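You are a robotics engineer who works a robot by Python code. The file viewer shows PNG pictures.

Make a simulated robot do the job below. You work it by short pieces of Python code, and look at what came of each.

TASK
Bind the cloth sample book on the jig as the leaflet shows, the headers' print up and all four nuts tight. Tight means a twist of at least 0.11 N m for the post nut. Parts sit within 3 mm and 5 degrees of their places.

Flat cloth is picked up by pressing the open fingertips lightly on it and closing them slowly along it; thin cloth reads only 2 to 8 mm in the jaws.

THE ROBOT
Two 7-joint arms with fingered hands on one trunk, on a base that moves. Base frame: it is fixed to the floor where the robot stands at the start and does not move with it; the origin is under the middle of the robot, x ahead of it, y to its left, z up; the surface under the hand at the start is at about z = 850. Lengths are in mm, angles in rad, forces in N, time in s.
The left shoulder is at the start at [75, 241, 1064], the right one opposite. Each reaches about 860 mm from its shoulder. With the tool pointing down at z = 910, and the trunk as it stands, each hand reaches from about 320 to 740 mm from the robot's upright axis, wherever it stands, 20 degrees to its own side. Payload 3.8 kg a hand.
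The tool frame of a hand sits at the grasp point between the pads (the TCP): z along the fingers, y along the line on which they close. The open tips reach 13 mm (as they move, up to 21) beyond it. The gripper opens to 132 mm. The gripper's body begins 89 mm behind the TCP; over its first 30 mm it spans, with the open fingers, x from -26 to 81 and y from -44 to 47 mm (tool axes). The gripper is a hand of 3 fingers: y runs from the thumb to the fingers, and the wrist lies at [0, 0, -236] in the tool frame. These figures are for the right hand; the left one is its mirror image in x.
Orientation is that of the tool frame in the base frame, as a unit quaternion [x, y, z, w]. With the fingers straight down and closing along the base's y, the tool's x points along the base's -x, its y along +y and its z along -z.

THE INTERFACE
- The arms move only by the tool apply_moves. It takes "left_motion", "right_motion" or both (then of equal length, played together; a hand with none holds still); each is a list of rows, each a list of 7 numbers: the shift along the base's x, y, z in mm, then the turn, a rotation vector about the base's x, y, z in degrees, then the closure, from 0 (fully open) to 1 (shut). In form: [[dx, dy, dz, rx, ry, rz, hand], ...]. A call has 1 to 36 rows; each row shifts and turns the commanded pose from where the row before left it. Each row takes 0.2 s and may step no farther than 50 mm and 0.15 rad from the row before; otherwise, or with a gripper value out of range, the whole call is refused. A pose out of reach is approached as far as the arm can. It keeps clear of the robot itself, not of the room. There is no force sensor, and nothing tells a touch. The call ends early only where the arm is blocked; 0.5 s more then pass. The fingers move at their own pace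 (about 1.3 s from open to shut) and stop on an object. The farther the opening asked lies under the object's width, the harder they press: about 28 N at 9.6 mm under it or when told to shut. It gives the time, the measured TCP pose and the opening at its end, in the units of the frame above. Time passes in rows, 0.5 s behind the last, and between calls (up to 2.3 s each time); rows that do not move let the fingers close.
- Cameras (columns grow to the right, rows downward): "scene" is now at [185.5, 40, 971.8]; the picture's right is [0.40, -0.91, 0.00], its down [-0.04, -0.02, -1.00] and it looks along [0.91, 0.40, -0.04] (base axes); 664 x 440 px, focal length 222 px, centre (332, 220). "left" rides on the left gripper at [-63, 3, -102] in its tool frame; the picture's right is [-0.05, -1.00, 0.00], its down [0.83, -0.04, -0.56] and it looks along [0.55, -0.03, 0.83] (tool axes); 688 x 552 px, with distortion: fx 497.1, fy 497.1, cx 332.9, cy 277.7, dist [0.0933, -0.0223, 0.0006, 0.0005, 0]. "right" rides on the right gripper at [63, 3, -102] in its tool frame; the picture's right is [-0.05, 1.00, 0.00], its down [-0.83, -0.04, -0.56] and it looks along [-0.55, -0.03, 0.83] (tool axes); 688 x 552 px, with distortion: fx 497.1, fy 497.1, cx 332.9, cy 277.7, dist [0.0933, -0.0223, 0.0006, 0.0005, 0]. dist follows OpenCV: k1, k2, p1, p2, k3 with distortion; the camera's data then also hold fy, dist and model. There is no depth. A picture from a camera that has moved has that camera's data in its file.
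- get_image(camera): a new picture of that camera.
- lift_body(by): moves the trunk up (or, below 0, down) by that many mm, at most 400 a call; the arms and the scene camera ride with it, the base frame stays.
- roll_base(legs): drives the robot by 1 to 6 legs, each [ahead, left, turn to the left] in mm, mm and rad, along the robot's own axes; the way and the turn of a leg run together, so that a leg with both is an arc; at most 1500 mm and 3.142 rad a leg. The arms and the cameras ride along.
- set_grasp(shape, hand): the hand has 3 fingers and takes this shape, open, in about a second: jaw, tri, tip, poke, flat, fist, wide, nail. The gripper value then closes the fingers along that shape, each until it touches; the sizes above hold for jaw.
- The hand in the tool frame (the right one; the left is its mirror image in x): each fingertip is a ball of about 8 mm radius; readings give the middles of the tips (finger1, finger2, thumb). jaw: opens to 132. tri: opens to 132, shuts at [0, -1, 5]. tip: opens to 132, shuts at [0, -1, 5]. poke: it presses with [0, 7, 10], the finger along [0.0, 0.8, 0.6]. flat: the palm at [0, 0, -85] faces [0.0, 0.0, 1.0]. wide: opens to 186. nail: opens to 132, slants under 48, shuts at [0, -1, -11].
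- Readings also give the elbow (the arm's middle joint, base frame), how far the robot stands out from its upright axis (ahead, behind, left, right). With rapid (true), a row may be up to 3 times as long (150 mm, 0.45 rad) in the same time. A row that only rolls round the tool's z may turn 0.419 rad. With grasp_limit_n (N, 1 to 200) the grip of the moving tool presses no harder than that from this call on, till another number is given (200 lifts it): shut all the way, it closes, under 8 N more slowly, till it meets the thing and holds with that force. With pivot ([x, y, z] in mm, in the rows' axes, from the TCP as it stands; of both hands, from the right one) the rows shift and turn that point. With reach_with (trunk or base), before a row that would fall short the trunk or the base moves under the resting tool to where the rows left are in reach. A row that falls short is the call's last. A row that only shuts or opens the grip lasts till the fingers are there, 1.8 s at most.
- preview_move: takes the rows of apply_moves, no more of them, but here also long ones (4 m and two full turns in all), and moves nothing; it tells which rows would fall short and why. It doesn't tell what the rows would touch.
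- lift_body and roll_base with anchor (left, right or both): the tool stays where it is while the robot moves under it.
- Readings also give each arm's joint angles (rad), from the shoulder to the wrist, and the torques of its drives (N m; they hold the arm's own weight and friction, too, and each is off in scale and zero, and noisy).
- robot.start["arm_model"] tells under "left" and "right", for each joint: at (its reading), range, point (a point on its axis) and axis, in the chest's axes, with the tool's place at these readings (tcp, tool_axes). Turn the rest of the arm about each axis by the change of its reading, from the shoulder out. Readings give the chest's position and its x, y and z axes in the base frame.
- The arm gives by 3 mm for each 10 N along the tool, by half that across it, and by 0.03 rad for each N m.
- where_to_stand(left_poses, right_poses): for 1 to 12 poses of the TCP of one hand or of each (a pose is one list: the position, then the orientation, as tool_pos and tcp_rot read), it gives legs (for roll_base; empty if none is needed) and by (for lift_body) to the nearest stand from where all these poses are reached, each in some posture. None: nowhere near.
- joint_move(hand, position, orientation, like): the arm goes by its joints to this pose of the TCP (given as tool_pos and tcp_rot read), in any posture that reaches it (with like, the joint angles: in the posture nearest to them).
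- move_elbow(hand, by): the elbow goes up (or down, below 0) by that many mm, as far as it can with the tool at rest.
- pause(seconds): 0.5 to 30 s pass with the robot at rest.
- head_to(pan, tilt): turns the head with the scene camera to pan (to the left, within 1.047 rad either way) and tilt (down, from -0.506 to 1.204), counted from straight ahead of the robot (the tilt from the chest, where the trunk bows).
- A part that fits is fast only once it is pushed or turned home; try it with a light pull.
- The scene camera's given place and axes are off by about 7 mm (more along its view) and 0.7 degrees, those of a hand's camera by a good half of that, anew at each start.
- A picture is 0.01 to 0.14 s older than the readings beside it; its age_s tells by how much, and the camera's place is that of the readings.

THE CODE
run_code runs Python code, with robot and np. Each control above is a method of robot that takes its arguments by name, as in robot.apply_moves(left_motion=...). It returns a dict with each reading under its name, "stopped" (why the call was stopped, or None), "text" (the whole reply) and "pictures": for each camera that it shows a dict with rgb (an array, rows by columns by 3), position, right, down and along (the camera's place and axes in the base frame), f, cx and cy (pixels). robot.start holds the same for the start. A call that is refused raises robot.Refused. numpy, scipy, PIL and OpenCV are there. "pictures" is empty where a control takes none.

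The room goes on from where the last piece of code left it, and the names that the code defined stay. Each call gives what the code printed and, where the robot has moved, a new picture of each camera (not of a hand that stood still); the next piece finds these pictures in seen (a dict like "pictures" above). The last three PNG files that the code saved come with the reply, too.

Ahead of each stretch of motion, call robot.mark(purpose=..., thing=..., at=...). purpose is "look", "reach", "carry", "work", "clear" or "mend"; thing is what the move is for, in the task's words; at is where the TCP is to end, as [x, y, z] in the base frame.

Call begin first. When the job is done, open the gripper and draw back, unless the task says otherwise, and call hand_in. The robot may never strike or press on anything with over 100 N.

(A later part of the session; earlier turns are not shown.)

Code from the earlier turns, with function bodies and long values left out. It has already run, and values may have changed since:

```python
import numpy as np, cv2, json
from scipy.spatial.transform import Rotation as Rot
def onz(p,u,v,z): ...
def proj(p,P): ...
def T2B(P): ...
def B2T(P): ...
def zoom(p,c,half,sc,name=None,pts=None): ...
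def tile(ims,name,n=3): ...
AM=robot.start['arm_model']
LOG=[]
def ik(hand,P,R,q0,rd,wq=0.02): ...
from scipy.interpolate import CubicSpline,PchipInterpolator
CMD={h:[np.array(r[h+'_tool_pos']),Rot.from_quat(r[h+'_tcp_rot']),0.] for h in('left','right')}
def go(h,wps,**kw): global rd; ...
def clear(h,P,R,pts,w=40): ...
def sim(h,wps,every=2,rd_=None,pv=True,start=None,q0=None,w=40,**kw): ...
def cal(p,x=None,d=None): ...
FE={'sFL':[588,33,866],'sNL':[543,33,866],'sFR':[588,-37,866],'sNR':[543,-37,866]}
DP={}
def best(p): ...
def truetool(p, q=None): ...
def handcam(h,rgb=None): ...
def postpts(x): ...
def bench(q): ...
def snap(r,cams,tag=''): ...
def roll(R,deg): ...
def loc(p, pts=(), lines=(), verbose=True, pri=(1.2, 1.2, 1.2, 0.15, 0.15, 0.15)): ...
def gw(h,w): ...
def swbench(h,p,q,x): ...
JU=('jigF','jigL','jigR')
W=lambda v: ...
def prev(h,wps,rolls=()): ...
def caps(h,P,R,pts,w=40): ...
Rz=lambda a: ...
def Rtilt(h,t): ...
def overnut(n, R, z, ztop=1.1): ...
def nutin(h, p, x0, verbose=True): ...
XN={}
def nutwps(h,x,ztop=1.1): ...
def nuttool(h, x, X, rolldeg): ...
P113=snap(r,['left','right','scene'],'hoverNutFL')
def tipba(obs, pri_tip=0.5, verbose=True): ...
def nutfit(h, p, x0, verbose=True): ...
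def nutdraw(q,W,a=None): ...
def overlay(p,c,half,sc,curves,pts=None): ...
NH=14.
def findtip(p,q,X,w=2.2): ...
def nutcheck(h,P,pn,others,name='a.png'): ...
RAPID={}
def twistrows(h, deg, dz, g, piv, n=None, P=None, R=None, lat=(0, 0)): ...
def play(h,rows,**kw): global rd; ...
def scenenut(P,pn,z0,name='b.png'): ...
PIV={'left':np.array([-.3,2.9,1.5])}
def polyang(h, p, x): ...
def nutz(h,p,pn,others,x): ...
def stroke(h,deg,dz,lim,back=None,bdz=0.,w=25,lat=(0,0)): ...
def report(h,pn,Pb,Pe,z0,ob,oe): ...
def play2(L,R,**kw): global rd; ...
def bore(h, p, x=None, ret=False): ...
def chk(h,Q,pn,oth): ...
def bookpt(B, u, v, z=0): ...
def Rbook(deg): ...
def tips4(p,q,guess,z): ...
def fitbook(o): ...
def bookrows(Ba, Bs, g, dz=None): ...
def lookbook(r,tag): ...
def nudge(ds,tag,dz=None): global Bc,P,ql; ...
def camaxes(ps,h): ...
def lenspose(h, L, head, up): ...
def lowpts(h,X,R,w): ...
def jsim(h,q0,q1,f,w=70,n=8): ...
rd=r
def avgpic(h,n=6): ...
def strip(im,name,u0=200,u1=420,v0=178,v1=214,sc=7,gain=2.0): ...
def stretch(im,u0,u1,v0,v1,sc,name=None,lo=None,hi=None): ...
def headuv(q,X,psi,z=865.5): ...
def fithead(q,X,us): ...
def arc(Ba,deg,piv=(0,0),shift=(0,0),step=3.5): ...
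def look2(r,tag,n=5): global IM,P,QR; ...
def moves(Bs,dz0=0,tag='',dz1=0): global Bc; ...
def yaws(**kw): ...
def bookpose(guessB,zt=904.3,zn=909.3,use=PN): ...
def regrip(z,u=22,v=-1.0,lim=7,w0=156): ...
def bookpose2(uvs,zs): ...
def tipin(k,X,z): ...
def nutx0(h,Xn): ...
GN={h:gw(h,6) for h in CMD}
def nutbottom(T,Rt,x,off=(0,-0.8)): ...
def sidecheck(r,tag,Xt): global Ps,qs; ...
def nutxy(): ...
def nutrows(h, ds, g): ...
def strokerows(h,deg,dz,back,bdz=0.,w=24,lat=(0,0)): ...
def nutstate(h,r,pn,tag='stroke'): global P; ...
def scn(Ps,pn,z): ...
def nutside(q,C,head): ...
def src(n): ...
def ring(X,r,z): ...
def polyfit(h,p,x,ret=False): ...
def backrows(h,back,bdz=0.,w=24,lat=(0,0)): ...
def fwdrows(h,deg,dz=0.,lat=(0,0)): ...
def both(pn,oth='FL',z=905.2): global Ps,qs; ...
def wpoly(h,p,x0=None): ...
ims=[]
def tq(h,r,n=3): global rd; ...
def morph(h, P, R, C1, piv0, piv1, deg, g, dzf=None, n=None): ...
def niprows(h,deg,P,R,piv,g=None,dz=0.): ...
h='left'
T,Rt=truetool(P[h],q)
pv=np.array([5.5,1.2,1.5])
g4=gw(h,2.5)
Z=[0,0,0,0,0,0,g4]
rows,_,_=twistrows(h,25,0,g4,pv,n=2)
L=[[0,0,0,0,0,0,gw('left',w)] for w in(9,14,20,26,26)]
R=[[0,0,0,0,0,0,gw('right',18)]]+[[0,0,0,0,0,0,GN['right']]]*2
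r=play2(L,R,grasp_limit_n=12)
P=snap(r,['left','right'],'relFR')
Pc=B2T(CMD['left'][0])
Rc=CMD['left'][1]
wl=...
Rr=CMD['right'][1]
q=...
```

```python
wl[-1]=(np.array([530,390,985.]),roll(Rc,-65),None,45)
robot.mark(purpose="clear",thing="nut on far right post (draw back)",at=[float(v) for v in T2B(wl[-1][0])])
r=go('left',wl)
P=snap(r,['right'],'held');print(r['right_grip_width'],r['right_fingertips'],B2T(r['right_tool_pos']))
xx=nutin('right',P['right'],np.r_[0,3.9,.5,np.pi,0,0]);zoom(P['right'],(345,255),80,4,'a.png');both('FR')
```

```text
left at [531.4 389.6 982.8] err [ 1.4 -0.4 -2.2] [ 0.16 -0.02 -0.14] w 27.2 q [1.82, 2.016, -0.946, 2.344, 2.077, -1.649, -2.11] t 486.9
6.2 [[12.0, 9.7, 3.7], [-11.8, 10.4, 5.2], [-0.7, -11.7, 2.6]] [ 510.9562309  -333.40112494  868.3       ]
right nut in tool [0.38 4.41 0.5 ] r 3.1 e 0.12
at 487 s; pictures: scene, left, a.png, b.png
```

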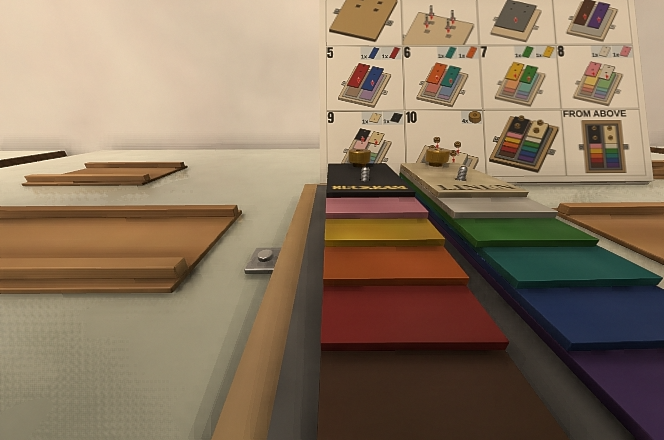

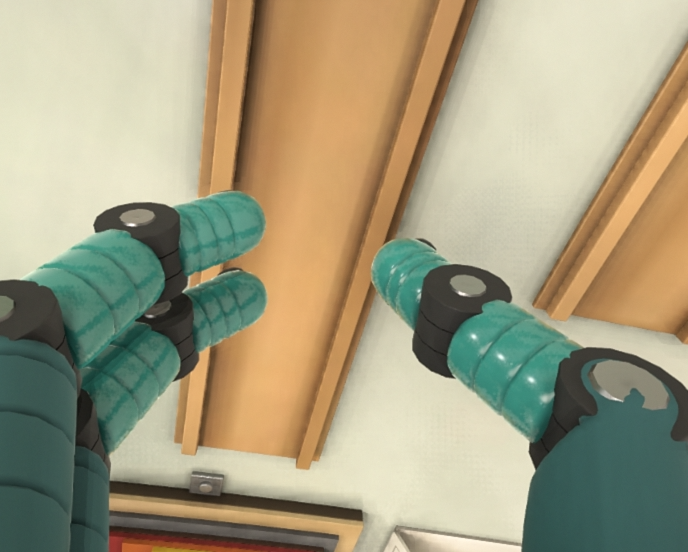

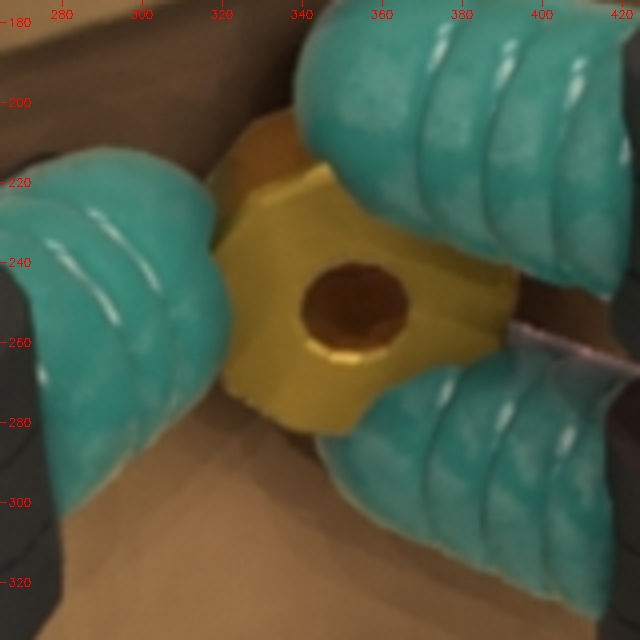

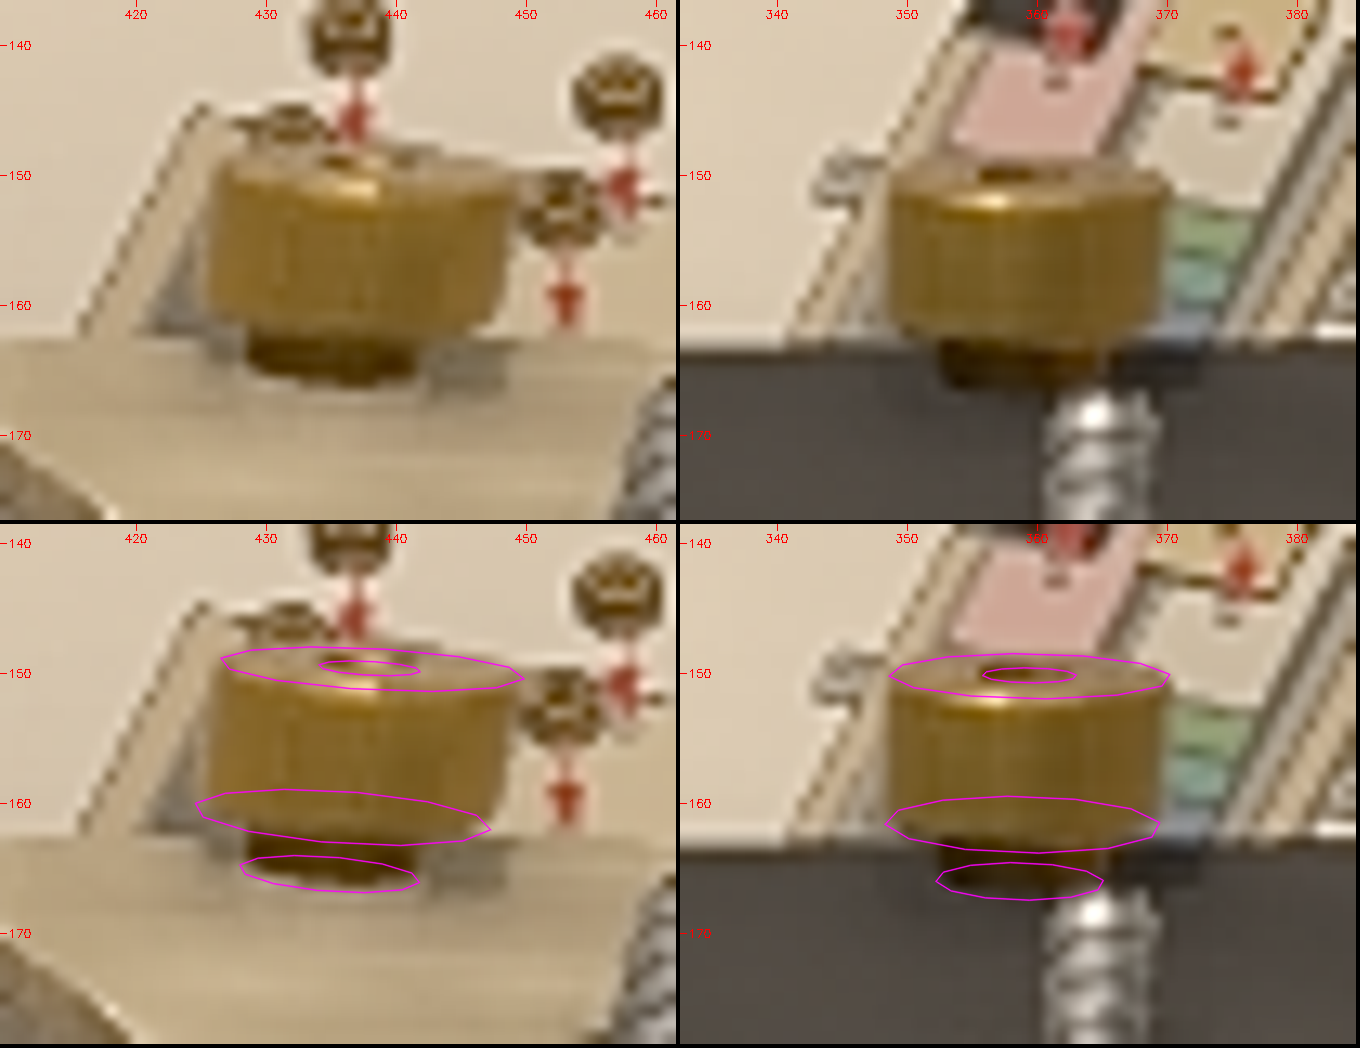

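```python
h='right';Pc=B2T(CMD[h][0])
robot.mark(purpose="carry",thing="nut to the near left post",at=[float(v) for v in T2B([546,33,936])])
r=go(h,[(Pc+[0,0,22],None,None,7)])
P=snap(r,[h],'lift');print(r['right_grip_width'],r['right_fingertips'])
xx=nutin(h,P[h],np.r_[0,4.2,.5,np.pi,0,0]);print(polyfit(h,P[h],xx));zoom(P[h],(345,255),80,4,'a.png')
```

```text
right at [ 511.2 -333.7  888.9] err [ 2.6 -1.8  0.6] [ 0.04  0.11 -0.07] w 6.2 q [1.07, 2.318, -0.768, 2.396, -1.145, 1.093, 2.388] t 488.2
6.2 [[11.8, 10.6, 4.7], [-12.1, 11.3, 5.0], [-0.4, -10.9, 3.7]]
right nut in tool [0.71 4.34 0.5 ] r 3.06 e 0.11
(np.float64(18.6), 118, array([ 9.33,  0.07, -0.28]), np.float64(0.123))
at 488 s; pictures: scene, right, a.png
```

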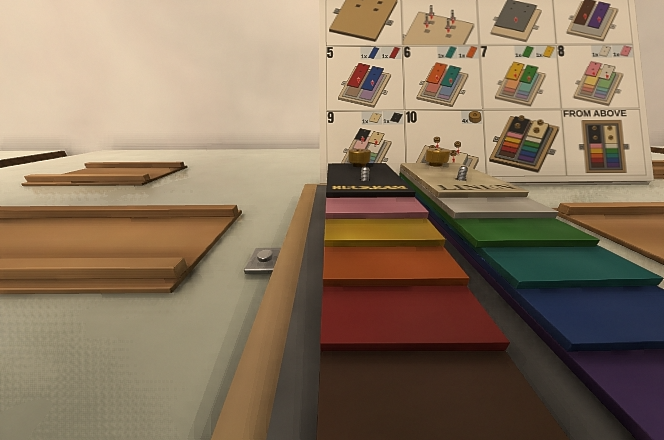

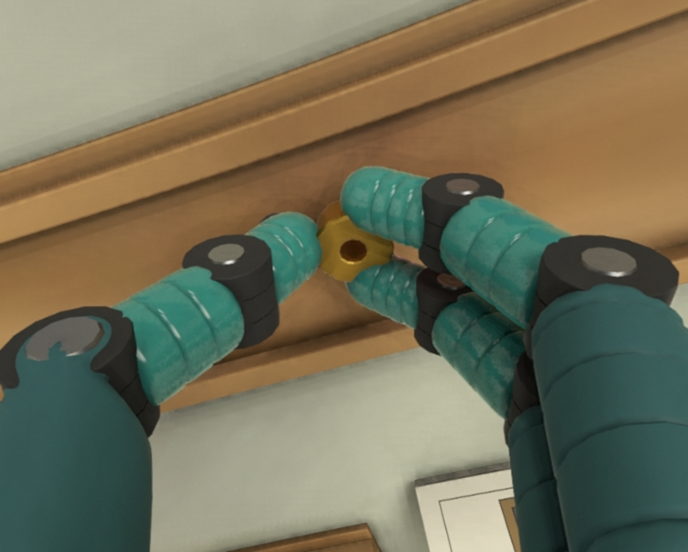

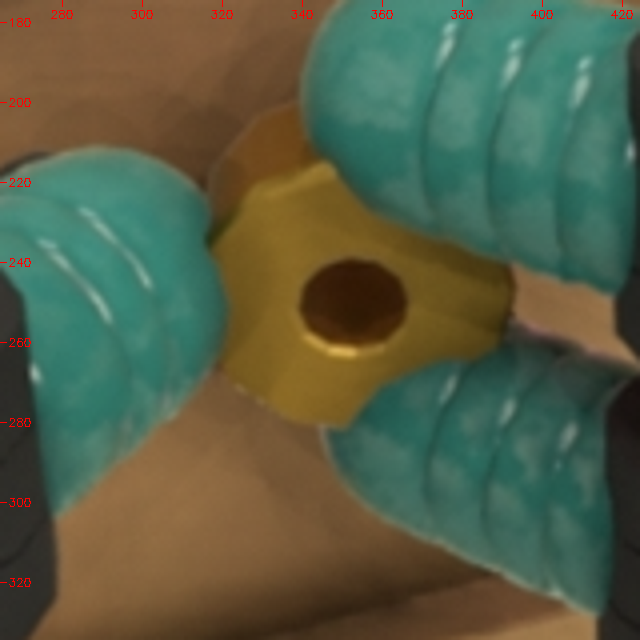

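```python
def flow(h,pts,deg,n,g=None,R1=None,P0=None,R0=None):
    # smooth path through bench points while rolling by deg about the vertical (cw +); R1: optional lean to blend into
    P0=B2T(CMD[h][0]) if P0 is None else P0;R0=CMD[h][1] if R0 is None else R0;g=CMD[h][2] if g is None else g;Ps=np.array([P0]+list(pts),float);L=np.r_[0,np.cumsum(np.linalg.norm(np.diff(Ps,axis=0),axis=1))];f=PchipInterpolator(L/L[-1],Ps)
    w=np.ones(n);w[0]=w[-1]=.35;w[1]=w[-2]=.75;t=np.r_[0,np.cumsum(w)]/w.sum();t[-1]=1;Pp=T2B(f(t))
    Rs=[Rot.from_rotvec([0,0,-np.radians(deg)*a])*R0 for a in t]
    if R1 is not None:
        dv=(R1*Rs[-1].inv()).as_rotvec();Rs=[Rot.from_rotvec(dv*a)*Q for Q,a in zip(Rs,t)]
    gs=np.interp(t,[0,1],[CMD[h][2],g])
    return [list(map(float,np.r_[Pp[i+1]-Pp[i],np.degrees((Rs[i+1]*Rs[i].inv()).as_rotvec()),gs[i+1]])) for i in range(n)],Pp,Rs
def jcheck(h,Pp,Rs,every=3,rd_=None,q0=None,w=30):
    rd_=rd_ or rd;q=np.array(rd_[h+'_joint angles'] if q0 is None else q0)
    for i in range(len(Pp)):
        q,e,ea,pts=ik(h,Pp[i],Rs[i],q,rd_)
        if i%every==0 or i==len(Pp)-1: print(i,B2T(Pp[i]).round(),q.round(2),round(e,1),round(ea,1),'elb',pts[3].round(),clear(h,Pp[i],Rs[i],pts,w))
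    return q
PIV['right']=np.array([.5,4.2,1.5]);XN['right']=np.r_[.7,4.3,.5,np.pi,0,0]
Rn=roll(CMD[h][1],-362);Ph=np.r_[FE['ptNL'][:2],0]-B2T(Rn.apply(PIV[h]));Ph[2]=935
rows,Pp,Rs=flow(h,[[512,-300,915],[522,-230,938],[538,-80,942],Ph],-362,21)
jcheck(h,Pp,Rs);print(np.abs(np.array(rows)).max(0));print(robot.preview_move(right_motion=rows)['text'])
```

```text
0 [ 509. -332.  888.] [ 1.07  2.32 -0.77  2.4  -1.15  1.09  2.39] 0.0 0.0 elb [ 264. -448. 1253.] [(65, 'fing-table'), (65, 'fing-table')]
3 [ 512. -300.  915.] [ 1.18  2.23 -0.67  2.43 -1.12  1.25  1.84] 0.0 0.0 elb [ 274. -461. 1233.] [(92, 'fing-table'), (92, 'fing-table')]
6 [ 520. -245.  936.] [ 1.3   1.91 -0.51  2.45 -1.14  1.54  1.19] 0.0 0.0 elb [ 341. -485. 1170.] [(113, 'fing-table'), (113, 'fing-table')]
9 [ 527. -187.  940.] [ 1.47  1.52 -0.51  2.46 -1.2   1.78  0.54] 0.0 0.0 elb [ 441. -464. 1103.] [(117, 'fing-table'), (117, 'fing-table')]
12 [ 534. -128.  942.] [ 1.59  1.19 -0.57  2.42 -1.25  1.93 -0.18] 0.0 0.0 elb [ 520. -404. 1064.] [(119, 'fing-table'), (119, 'fing-table')]
15 [539. -69. 942.] [ 1.68  0.93 -0.65  2.35 -1.31  2.01 -1.  ] 0.0 0.0 elb [ 569. -335. 1046.] [(113, 'tip-leaf'), (117, 'upper-leaf')]
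18 [543. -10. 939.] [ 1.77  0.74 -0.75  2.24 -1.39  2.01 -1.91] 0.0 0.0 elb [ 595. -274. 1045.] [(95, 'upper-leaf'), (105, 'fore-leaf')]
21 [545.  32. 935.] [ 1.81  0.62 -0.81  2.15 -1.45  2.01 -2.57] 0.0 0.0 elb [ 604. -232. 1042.] [(86, 'upper-leaf'), (96, 'fore-leaf')]
[ 6.75267012 18.99938078 10.96143394  0.          0.         18.85416667  0.95454545]
every row is in reach
right fingertips at the last pose, as now bent (base frame): [[476.0, 253.0, 931.0], [500.0, 258.0, 931.0], [492.0, 234.0, 932.0]]
at 488 s; pictures: scene
```

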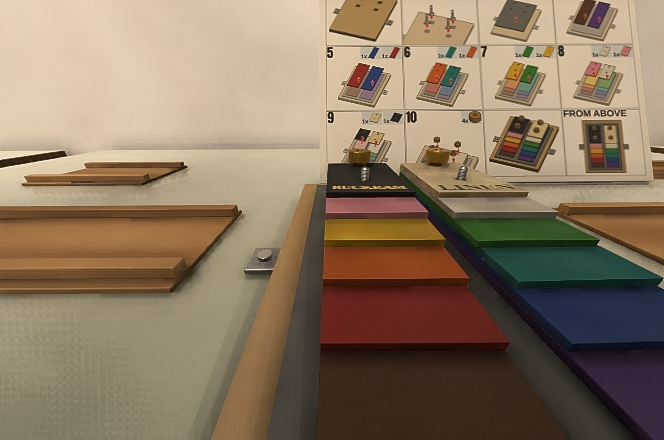

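```python
print(RAPID)
r=play(h,rows)
P=snap(r,[h,'scene'],'hovNL');print(r['right_elbow'],B2T(r['right_elbow']))
xx=nutin(h,P[h],XN[h]);print(polyfit(h,P[h],xx))
```

```text
{'rapid': True}
right at [547.7  29.7 935.4] err [ 2.4 -1.8  0.4] [-0.11  0.04 -0.24] w 4.2 q [2.007, 0.773, -1.061, 2.159, -1.361, 1.733, -2.62] t 492.8
   tips [[12.0, 11.1, 5.0], [-12.1, 11.3, 5.0], [0.3, -12.0, 4.1]] tq [14.72, 3.39, 5.66, -0.93, -0.04, 0.02, -0.23]
[654.0, 0.2, 1118.5] [ 600.39655404 -259.30680264 1118.5       ]
right nut in tool [1.42 4.51 0.5 ] r 3.07 e 0.14
(np.float64(19.4), 118, array([ 9.24,  0.2 , -0.09]), np.float64(0.12))
at 493 s; pictures: scene, right
```

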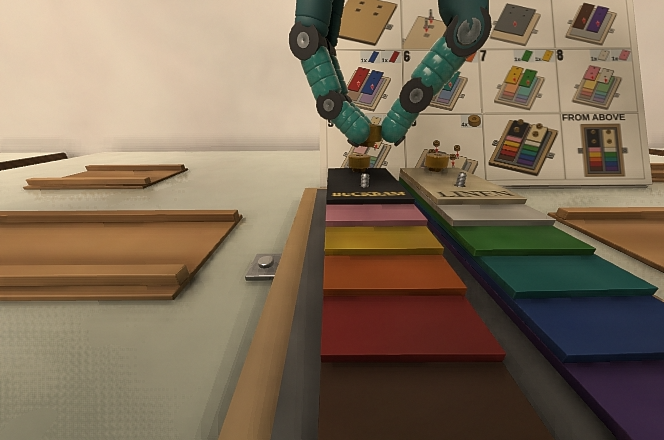

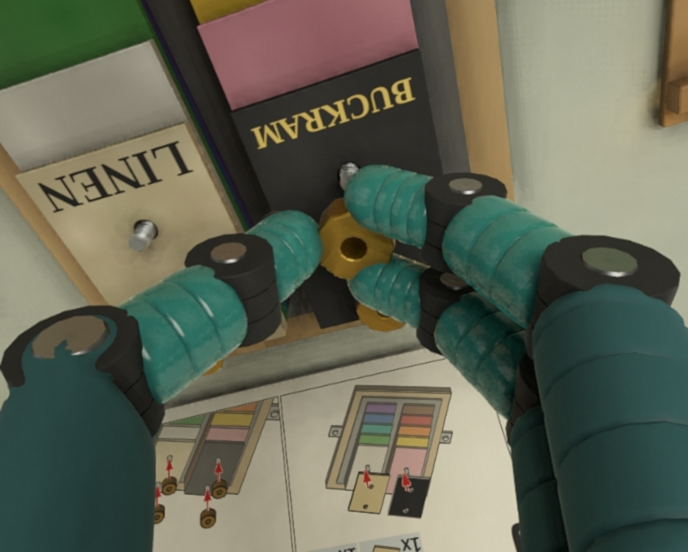

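```python
pr=dict(P[h]);pr['rgb']=np.clip(avgpic(h,5),0,255).astype(np.uint8)
A=avgpic('scene',8);Ps=dict(P['scene']);Ps['rgb']=np.clip(255*(A/255)**.7,0,255).astype(np.uint8);qs=bench(cal(Ps,None,DP[P113['scene']['id']]))
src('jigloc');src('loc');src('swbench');print(JU)
q=cal(pr);qb=bench(q)
for k in('NL','NR'):
    f=findtip(pr,q,FE['pt'+k],3);print(k,f,proj(qb,FE['pt'+k]),onz(qb,*f[0],900.4))
tile([zoom(pr,(348,180),30,8,pts=[proj(qb,FE['ptNL'])[0]]),zoom(pr,(142,238),30,8,pts=[proj(qb,FE['ptNR'])[0]])],'a.png',2)
zoom(Ps,(368,155),(40,40),12,'b.png',[proj(qs,FE['ptNL'])[0]])
```

```text
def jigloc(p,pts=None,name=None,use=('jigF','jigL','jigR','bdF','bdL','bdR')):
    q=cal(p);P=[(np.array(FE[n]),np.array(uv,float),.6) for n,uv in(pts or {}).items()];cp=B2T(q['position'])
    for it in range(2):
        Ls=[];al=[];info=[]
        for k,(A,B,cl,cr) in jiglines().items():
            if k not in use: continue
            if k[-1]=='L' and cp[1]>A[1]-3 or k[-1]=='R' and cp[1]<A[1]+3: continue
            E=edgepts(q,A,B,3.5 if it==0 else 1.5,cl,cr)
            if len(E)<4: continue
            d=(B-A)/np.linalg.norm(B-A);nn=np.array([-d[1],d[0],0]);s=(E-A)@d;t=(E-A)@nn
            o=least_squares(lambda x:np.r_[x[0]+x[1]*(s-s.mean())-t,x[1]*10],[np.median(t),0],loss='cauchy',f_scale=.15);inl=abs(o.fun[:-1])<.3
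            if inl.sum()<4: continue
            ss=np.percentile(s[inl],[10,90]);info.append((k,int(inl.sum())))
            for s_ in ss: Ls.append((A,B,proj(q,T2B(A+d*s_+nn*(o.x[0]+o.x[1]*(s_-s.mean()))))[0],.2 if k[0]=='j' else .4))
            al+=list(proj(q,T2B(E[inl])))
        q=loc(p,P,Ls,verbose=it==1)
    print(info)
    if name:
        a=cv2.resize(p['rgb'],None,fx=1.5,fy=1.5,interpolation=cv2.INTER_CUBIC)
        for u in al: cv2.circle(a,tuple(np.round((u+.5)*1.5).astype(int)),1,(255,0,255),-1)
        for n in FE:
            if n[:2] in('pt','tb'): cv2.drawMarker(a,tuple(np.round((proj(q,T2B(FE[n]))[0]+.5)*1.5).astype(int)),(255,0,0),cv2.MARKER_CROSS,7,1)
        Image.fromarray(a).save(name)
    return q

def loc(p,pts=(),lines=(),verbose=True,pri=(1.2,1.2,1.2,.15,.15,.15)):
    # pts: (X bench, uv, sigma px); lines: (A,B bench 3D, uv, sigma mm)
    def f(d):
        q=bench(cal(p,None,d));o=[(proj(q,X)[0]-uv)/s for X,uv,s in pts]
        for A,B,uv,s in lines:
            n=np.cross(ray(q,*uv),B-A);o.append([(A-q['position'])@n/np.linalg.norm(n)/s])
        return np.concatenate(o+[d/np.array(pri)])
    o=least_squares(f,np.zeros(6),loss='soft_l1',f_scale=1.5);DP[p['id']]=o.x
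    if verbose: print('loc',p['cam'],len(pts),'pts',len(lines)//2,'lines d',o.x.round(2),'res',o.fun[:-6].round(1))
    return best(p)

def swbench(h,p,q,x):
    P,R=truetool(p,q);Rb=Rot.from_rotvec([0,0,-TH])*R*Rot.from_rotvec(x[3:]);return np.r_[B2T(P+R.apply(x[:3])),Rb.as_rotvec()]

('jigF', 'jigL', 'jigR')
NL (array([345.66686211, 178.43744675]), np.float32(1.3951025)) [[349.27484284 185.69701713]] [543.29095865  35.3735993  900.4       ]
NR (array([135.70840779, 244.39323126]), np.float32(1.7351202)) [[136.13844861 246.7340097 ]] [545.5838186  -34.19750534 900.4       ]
at 493 s; pictures: a.png, b.png
```

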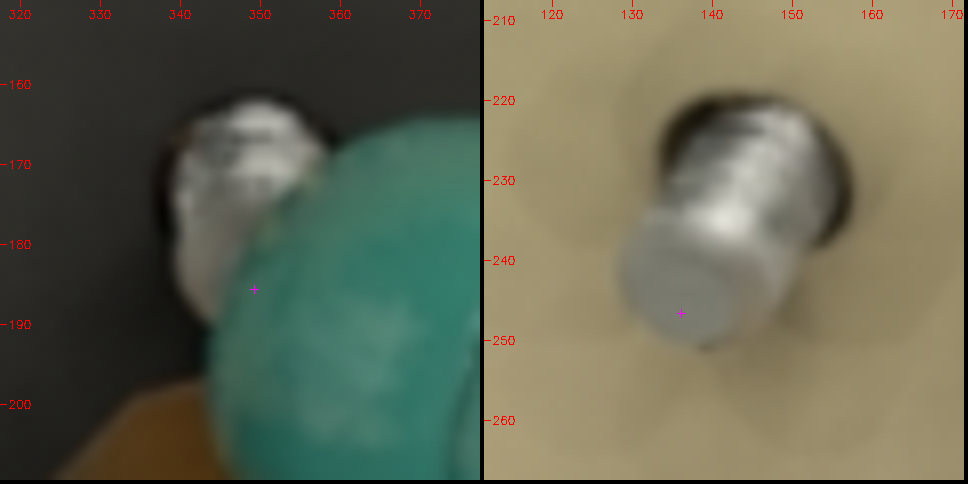

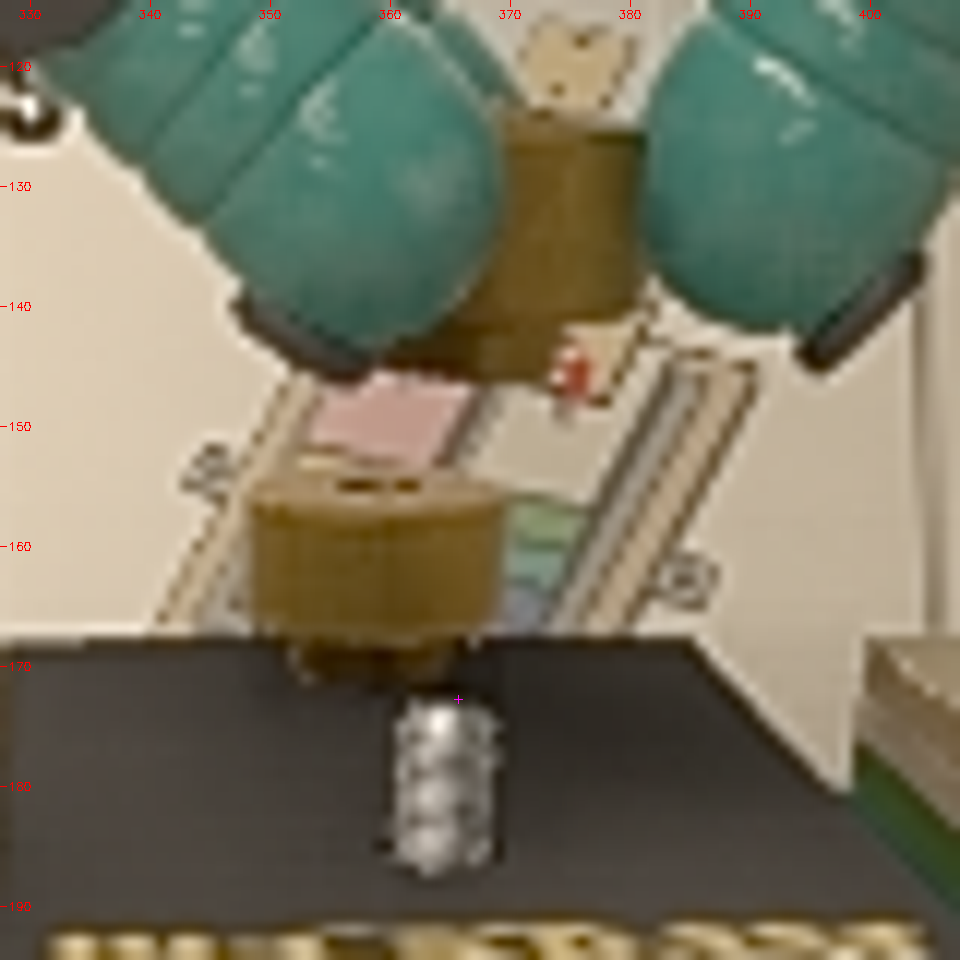

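```python
pb=[v for v in LOG if v.get('cam')=='left' and v.get('tag')=='back'][-1];qq=best(pb)
for k in('NL','NR'):
    f=findtip(pb,qq,FE['pt'+k],2.5);print('left pic',k,onz(bench(qq),*f[0],900.4).round(2),FE['pt'+k])
q=loc(pr,[(FE['ptNR'],np.array([135.7,244.4]),.4),(FE['ptNL'],np.array([348.5,183.4]),.6)]);T,Rt=truetool(pr,q);print('TCP',B2T(T).round(2))
ims=[]
for z in(.5,1.5,2.5):
    x=nutin(h,pr,np.r_[1.4-.6*(z-.5),4.5,z,np.pi,0,0]);xw=swbench(h,pr,q,x);print(z,'nut',xw[:3].round(2),'off',(xw[:3]-FE['ptNL']-[0,0,NH]).round(2),polyfit(h,pr,x))
    ims.append(overlay(Ps,(368,153),(22,32),9,nutdraw(qs,postpts(xw)),pts=[proj(qs,FE['ptNL'])[0]]))
tile(ims,'a.png',3)
```

```text
Traceback (most recent call last):
  File "code313", line 3, in <module>
    f=findtip(pb,qq,FE['pt'+k],2.5);print('left pic',k,onz(bench(qq),*f[0],900.4).round(2),FE['pt'+k])
                                                                      ~^^^
TypeError: 'NoneType' object is not subscriptable
at 493 s; pictures: none, as the robot has not moved
```

```python
q=loc(pr,[(FE['ptNR'],np.array([135.7,244.4]),.4),(FE['ptNL'],np.array([348.5,183.4]),.6)]);T,Rt=truetool(pr,q);print('TCP',B2T(T).round(2))
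ims=[]
for z in(.5,1.5,2.5):
    x=nutin(h,pr,np.r_[1.4-.6*(z-.5),4.5,z,np.pi,0,0]);xw=swbench(h,pr,q,x);print(z,'nut',xw[:3].round(2),'off',(xw[:3]-FE['ptNL']-[0,0,NH]).round(2),polyfit(h,pr,x))
    ims.append(overlay(Ps,(368,153),(22,32),9,nutdraw(qs,postpts(xw)),pts=[proj(qs,FE['ptNL'])[0]]))
tile(ims,'a.png',3)
```

```text
loc right 2 pts 0 lines d [ 0.2   0.65 -0.21 -0.03  0.   -0.01] res [-0.   0.1  0.1 -0. ]
TCP [547.64  30.76 935.8 ]
right nut in tool [1.43 4.51 0.5 ] r 3.07 e 0.14
0.5 nut [547.35  35.48 935.29] off [ 1.57 -0.3  20.86] (np.float64(19.9), 118, array([ 9.23,  0.2 , -0.09]), np.float64(0.123))
right nut in tool [0.84 4.54 1.5 ] r 3.1 e 0.14
1.5 nut [547.92  35.36 934.29] off [ 2.14 -0.42 19.86] (np.float64(20.0), 120, array([ 9.32,  0.2 , -0.08]), np.float64(0.131))
right nut in tool [0.25 4.56 2.5 ] r 3.13 e 0.14
2.5 nut [548.5   35.24 933.3 ] off [ 2.72 -0.54 18.86] (np.float64(16.9), 121, array([ 9.42,  0.22, -0.09]), np.float64(0.135))
at 493 s; pictures: a.png
```

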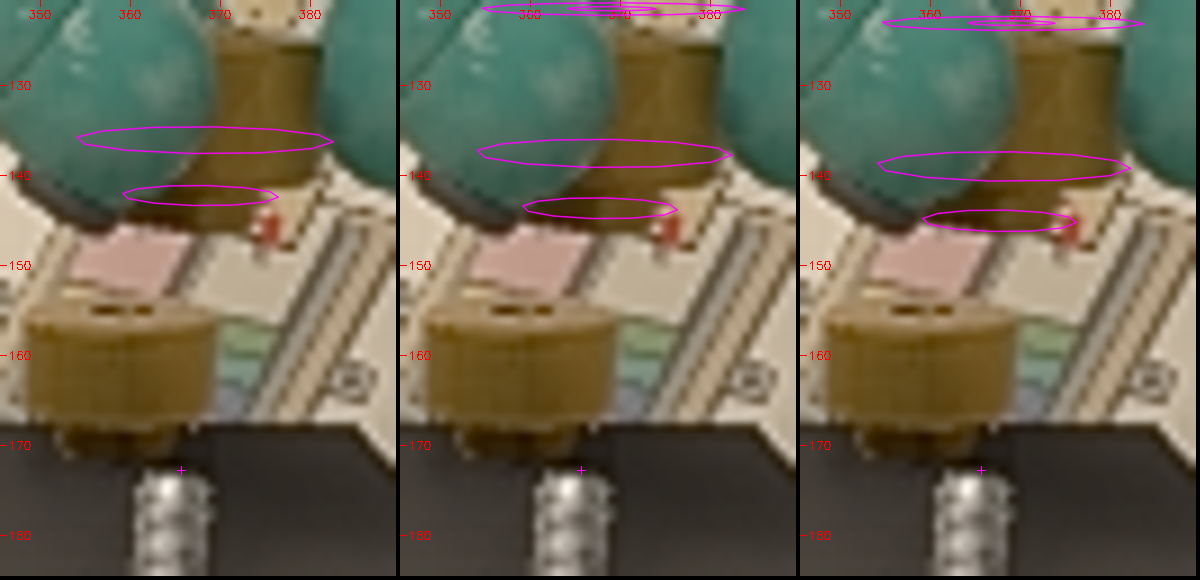

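```python
XN[h]=np.r_[.25,4.56,2.6,np.pi,0,0];PIV[h]=np.array([.25,4.5,2.5])
Pc=B2T(CMD[h][0])
r=go(h,[(Pc+[-2.0,.5,-9],None,None,7),(Pc+[-2.2,.5,-17.0],None,None,6)])
P=snap(r,[h,'scene'],'lowNL')
def look2(h,pn,oth,zs=(2.5,)):
    global pr,Ps,qs,q
    pr=dict(P[h]);pr['rgb']=np.clip(avgpic(h,4),0,255).astype(np.uint8)
    A=avgpic('scene',8);Ps=dict(P['scene']);Ps['rgb']=np.clip(255*(A/255)**.7,0,255).astype(np.uint8);qs=bench(cal(Ps,None,DP[P113['scene']['id']]))
    q=cal(pr);pts=[];ims=[]
    for k in oth:
        f=findtip(pr,q,FE['pt'+k],3)
        if f: pts.append((FE['pt'+k],f[0],.4));print(k,f[0].round(1),round(float(f[1]),2));ims.append(zoom(pr,f[0],20,8,pts=[f[0]]))
    q=loc(pr,pts);T,Rt=truetool(pr,q);print('TCP',B2T(T).round(2));c=proj(qs,FE['pt'+pn]+[0,0,6])[0];im2=[zoom(Ps,c,(22,26),12)]
    for z in zs:
        x=nutin(h,pr,np.r_[XN[h][0]-.6*(z-XN[h][2]),XN[h][1],z,np.pi,0,0]);xw=swbench(h,pr,q,x);print(z,'nut',xw[:3].round(2),'off',(xw[:3]-FE['pt'+pn]-[0,0,NH]).round(2),polyfit(h,pr,x))
        im2.append(overlay(Ps,c,(22,26),12,nutdraw(qs,postpts(xw)),pts=[proj(qs,FE['pt'+pn])[0]]))
    tile(im2,'b.png',3);tile(ims+[zoom(pr,proj(handcam(h),x[:3])[0],54,3)],'a.png',3)
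look2(h,'NL',['NR'],(2.7,))
```

```text
right at [544.6  31.  918.6] err [ 1.5 -1.1  0.6] [-0.04 -0.11 -0.47] w 4.2 q [1.977, 0.766, -1.084, 2.18, -1.405, 1.716, -2.604] t 493.8
NR [119.8 280.9] 1.51
loc right 1 pts 0 lines d [-0.36  0.78 -0.15 -0.03 -0.02 -0.01] res [-0.   0.1]
TCP [545.4   31.16 919.07]
right nut in tool [0.14 4.56 2.7 ] r 3.14 e 0.14
2.7 nut [546.39  35.62 916.37] off [ 0.61 -0.15  1.94] (np.float64(19.7), 122, array([ 9.54,  0.14, -0.39]), np.float64(0.111))
at 494 s; pictures: scene, right, b.png, a.png
```

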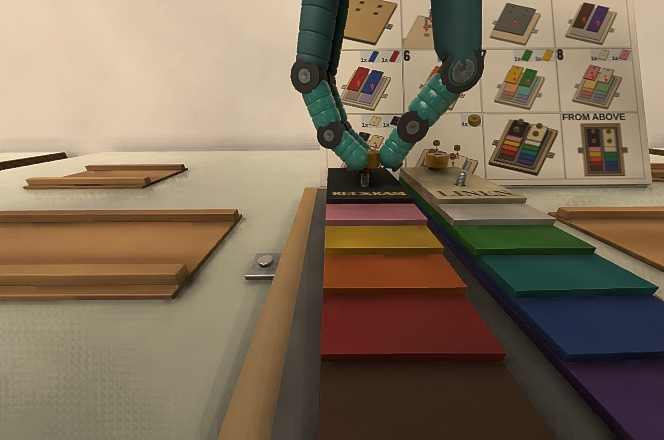

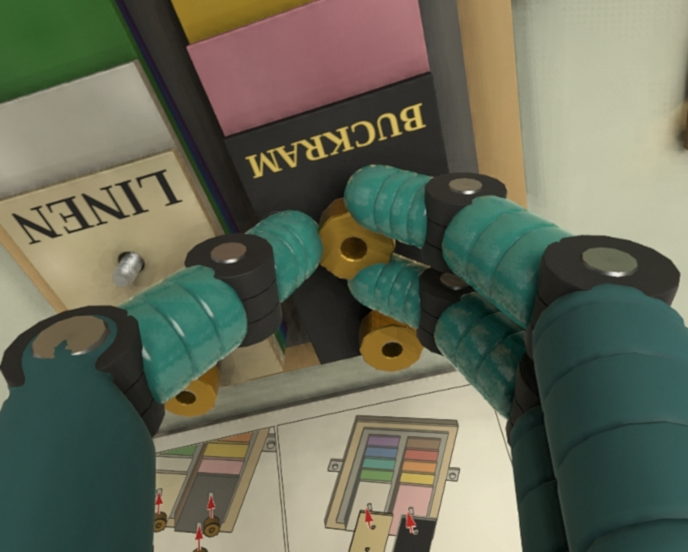

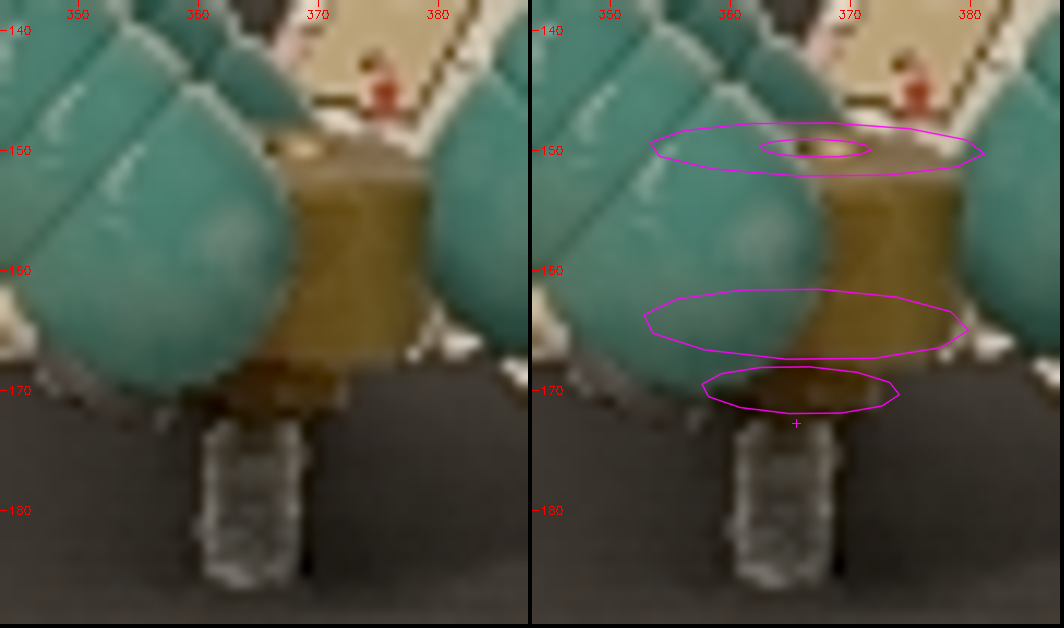

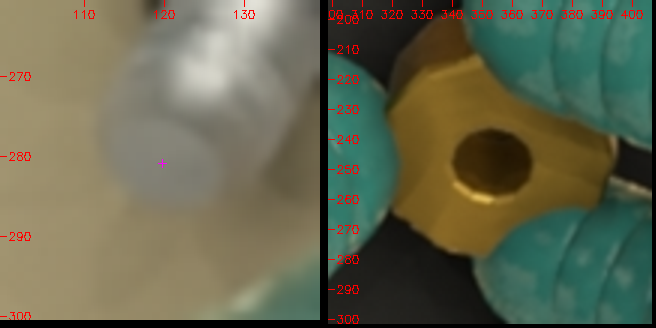

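```python
PIV[h]=np.array([.15,4.5,2.7]);XN[h]=np.r_[.14,4.56,2.7,np.pi,0,0]
robot.mark(purpose="work",thing="nut on the near left post (start it on the thread)",at=[float(v) for v in CMD[h][0]+[0,0,-8]])
rows=nutrows(h,[(-.4,.1,-1.7,0),(-.1,0,-1.7,0),(0,0,-1.5,-5),(0,0,-.6,-10)],GN[h])
r=play(h,rows,grasp_limit_n=12)
P=snap(r,[h,'scene'],'onNL');look2(h,'NL',['NR'],(2.7,))
```

```text
right at [543.  33. 914.] err [1.5 0.4 1.5] [-0.1   0.31 -0.14] w 2.8 q [1.977, 0.764, -1.1, 2.182, -1.405, 1.702, -2.346] t 495.1
   tips [[12.3, 10.4, 5.7], [-11.7, 10.1, 6.6], [-0.2, -12.5, 4.9]] tq [13.85, 3.85, 5.34, -0.87, 0.05, -0.06, -0.32]
NR [142.9 334.1] 1.26
loc right 1 pts 0 lines d [ 2.19  1.51  0.39 -0.05  0.07 -0.02] res [0.1 0.1]
TCP [545.76  33.71 914.44]
right nut in tool [-0.03  4.43  2.7 ] r 3.19 e 0.09
2.7 nut [547.91  37.59 911.75] off [ 2.13  1.81 -2.68] (np.float64(18.6), 121, array([ 9.54, -0.15, -0.11]), np.float64(0.103))
at 496 s; pictures: scene, right, b.png, a.png
```

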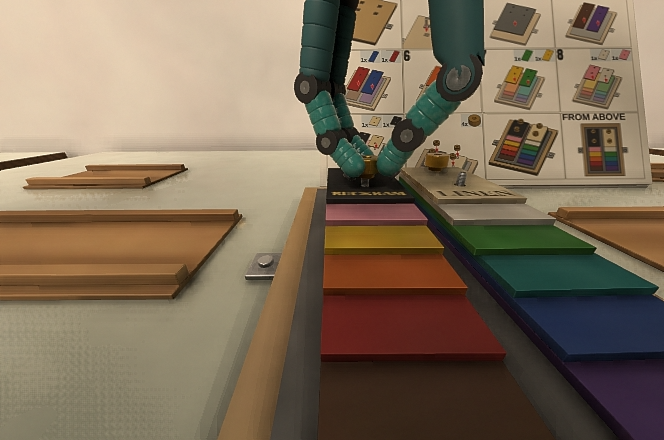

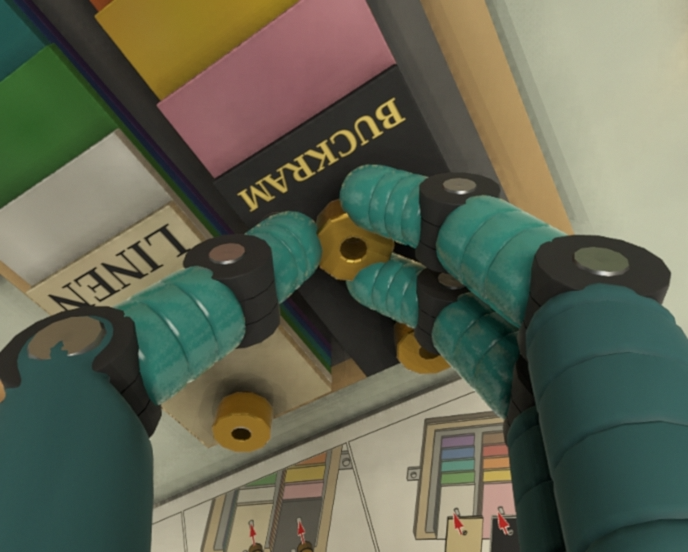

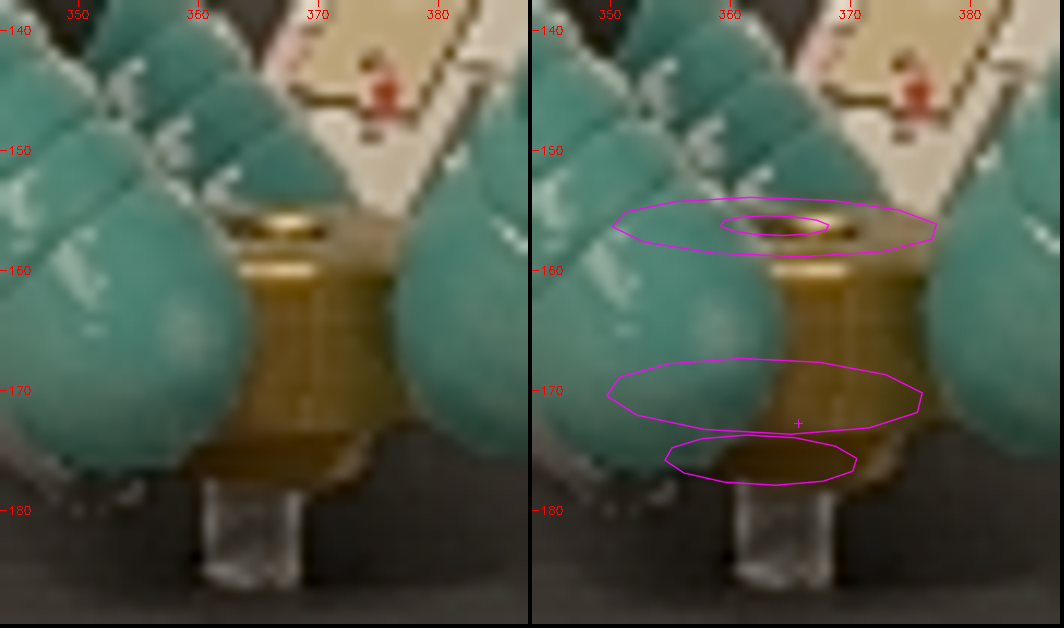

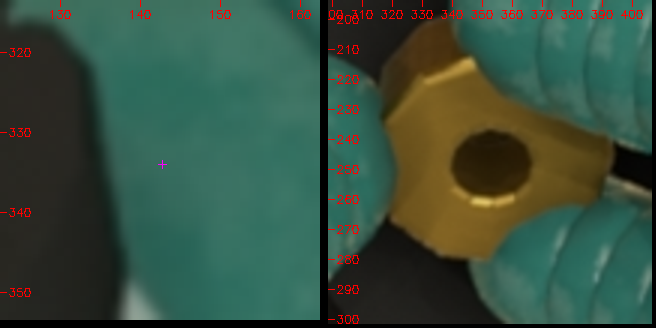

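```python
rows,_,_=twistrows(h,290,lambda t:-(2.6*np.minimum(t/.25,1)+1.3*t),GN[h],PIV[h])
r=play(h,rows,grasp_limit_n=12)
P=snap(r,[h,'scene'],'twNL');look2(h,'NL',[],(1.5,2.7))
```

```text
right at [548.4  32.9 909. ] err [ 1.8 -0.4  0.4] [-0.02  0.11 -0.1 ] w 4.5 q [2.29, 0.855, -1.456, 2.176, -1.29, 1.382, 2.632] t 499.0
   tips [[11.8, 8.9, 5.5], [-11.5, 10.8, 6.7], [0.3, -12.1, 4.4]] tq [14.05, 2.74, 5.1, -1.6, 0.05, 0.09, -0.26]
loc right 0 pts 0 lines d [0. 0. 0. 0. 0. 0.] res []
TCP [547.7   33.23 909.33]
right nut in tool [-0.95  4.26  1.5 ] r 3.21 e 0.04
1.5 nut [545.61  37.07 907.85] off [-0.16  1.3  -6.58] (np.float64(2.3), 153, array([ 9.36, -0.19,  0.11]), np.float64(0.111))
right nut in tool [-1.68  4.28  2.7 ] r 3.25 e 0.04
2.7 nut [546.14  37.57 906.64] off [ 0.36  1.8  -7.79] (np.float64(2.3), 160, array([ 9.46, -0.2 ,  0.1 ]), np.float64(0.128))
at 499 s; pictures: scene, right, b.png, a.png
```

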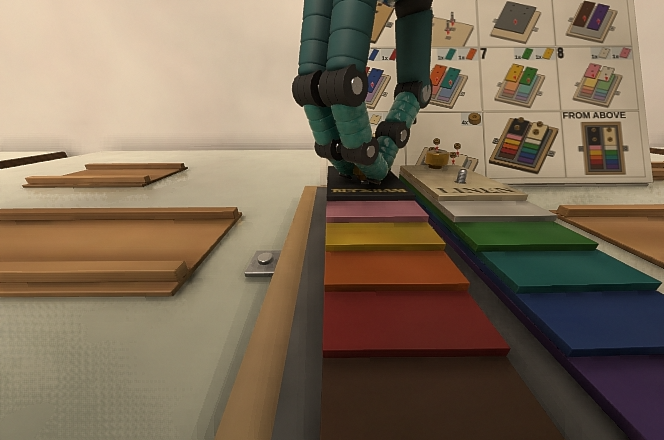

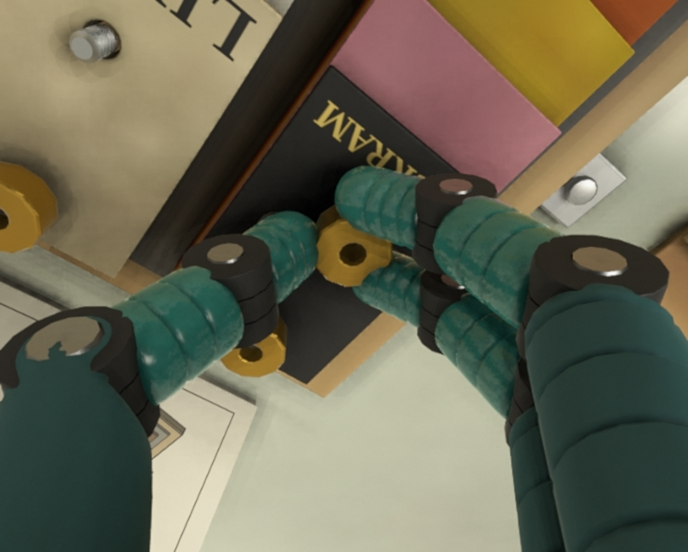

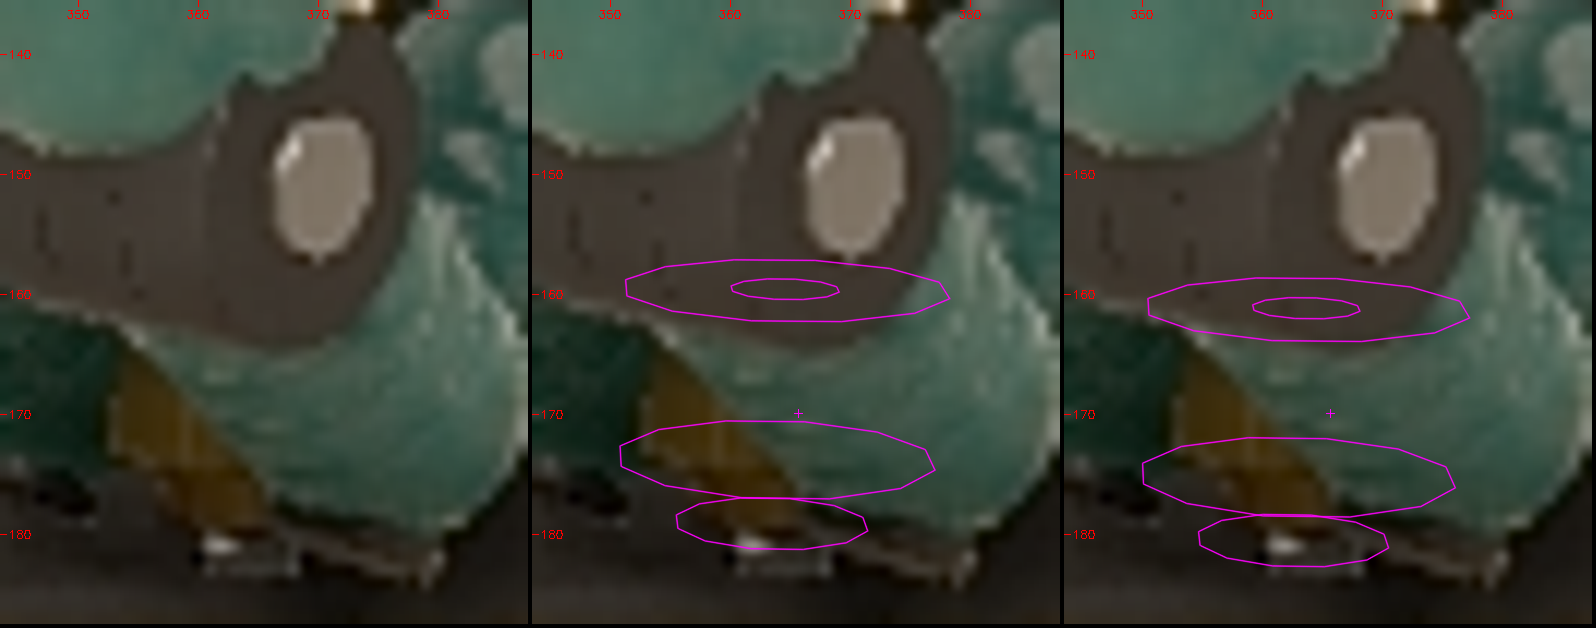

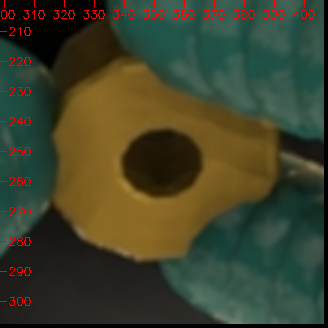

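```python
CNL=CMD[h][0]+CMD[h][1].apply([-.3,4.25,0]);PIV[h]=np.array([0,3.2,0]);XN[h]=np.r_[-.3,3.6,.4,np.pi,0,0];print(B2T(CNL))
def stroke2(h,Cn,back,deg,z0,z1,piv0,w=21,bump=3.,piv=None,g=None):
    # open, wind back (rising over the neighbour), close, turn; z0,z1: commanded TCP height at the start and end of the turn
    piv=PIV[h] if piv is None else piv;go_=gw(h,w);g=GN[h] if g is None else g
    C1=np.r_[Cn[:2],z0-piv[2]];bf=lambda a:bump*min(1,a/.07,(1-a)/.12)
    rb,Pb,Rb=morph(h,CMD[h][0],CMD[h][1],C1,piv0,piv,-back,go_,bf)
    rs,_,_=twistrows(h,deg,z1-z0,g,piv,P=Pb,R=Rb) if deg else ([],0,0)
    return [[0,0,0,0,0,0,go_]]+rb+([[0,0,0,0,0,0,g]]+rs if deg else [])
def rstate(h,r,pn,tag='stroke'):
    global P
    P=snap(r,[h],tag);p=P[h];o,im=wpoly(h,p);T,Rt=truetool(p,cal(p));print(pn,o,'TCP',B2T(T).round(1),'cmd z',round(CMD[h][0][2],1))
    tile([zoom(p,(348,255),75,4),np.clip(im*1.6,0,255).astype(np.uint8)],'a.png',2)
robot.mark(purpose="work",thing="nut on the near left post (turn it on)",at=[float(v) for v in CMD[h][0]+[0,0,-3]])
rows=stroke2(h,CNL,305,305,908.3,907.6,np.array([-.3,4.25,0]));print(len(rows))
r=play(h,rows,grasp_limit_n=10);rstate(h,r,'NL')
```

```text
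[543.99357058  36.69168754 908.6       ]
30
right at [547.7  33.  907.2] err [ 1.6 -1.3 -0.4] [ 0.11  0.02 -0.42] w 12.2 q [2.269, 0.846, -1.449, 2.176, -1.304, 1.388, 2.644] t 506.6
   tips [[12.5, 12.7, 5.3], [-11.2, 12.6, 5.1], [-0.8, -13.3, 2.9]] tq [14.17, 2.56, 5.28, -1.68, 0.14, 0.04, -0.18]
NL {'wang': 8.2, 'n': 170, 'fit': array([ 9.44, -0.06,  0.18]), 'xy': array([-0.09,  2.74]), 'edge': -1.92, 'q7': 2.644} TCP [547.3  34.3 907.9] cmd z 907.6
at 507 s; pictures: scene, right, a.png
```

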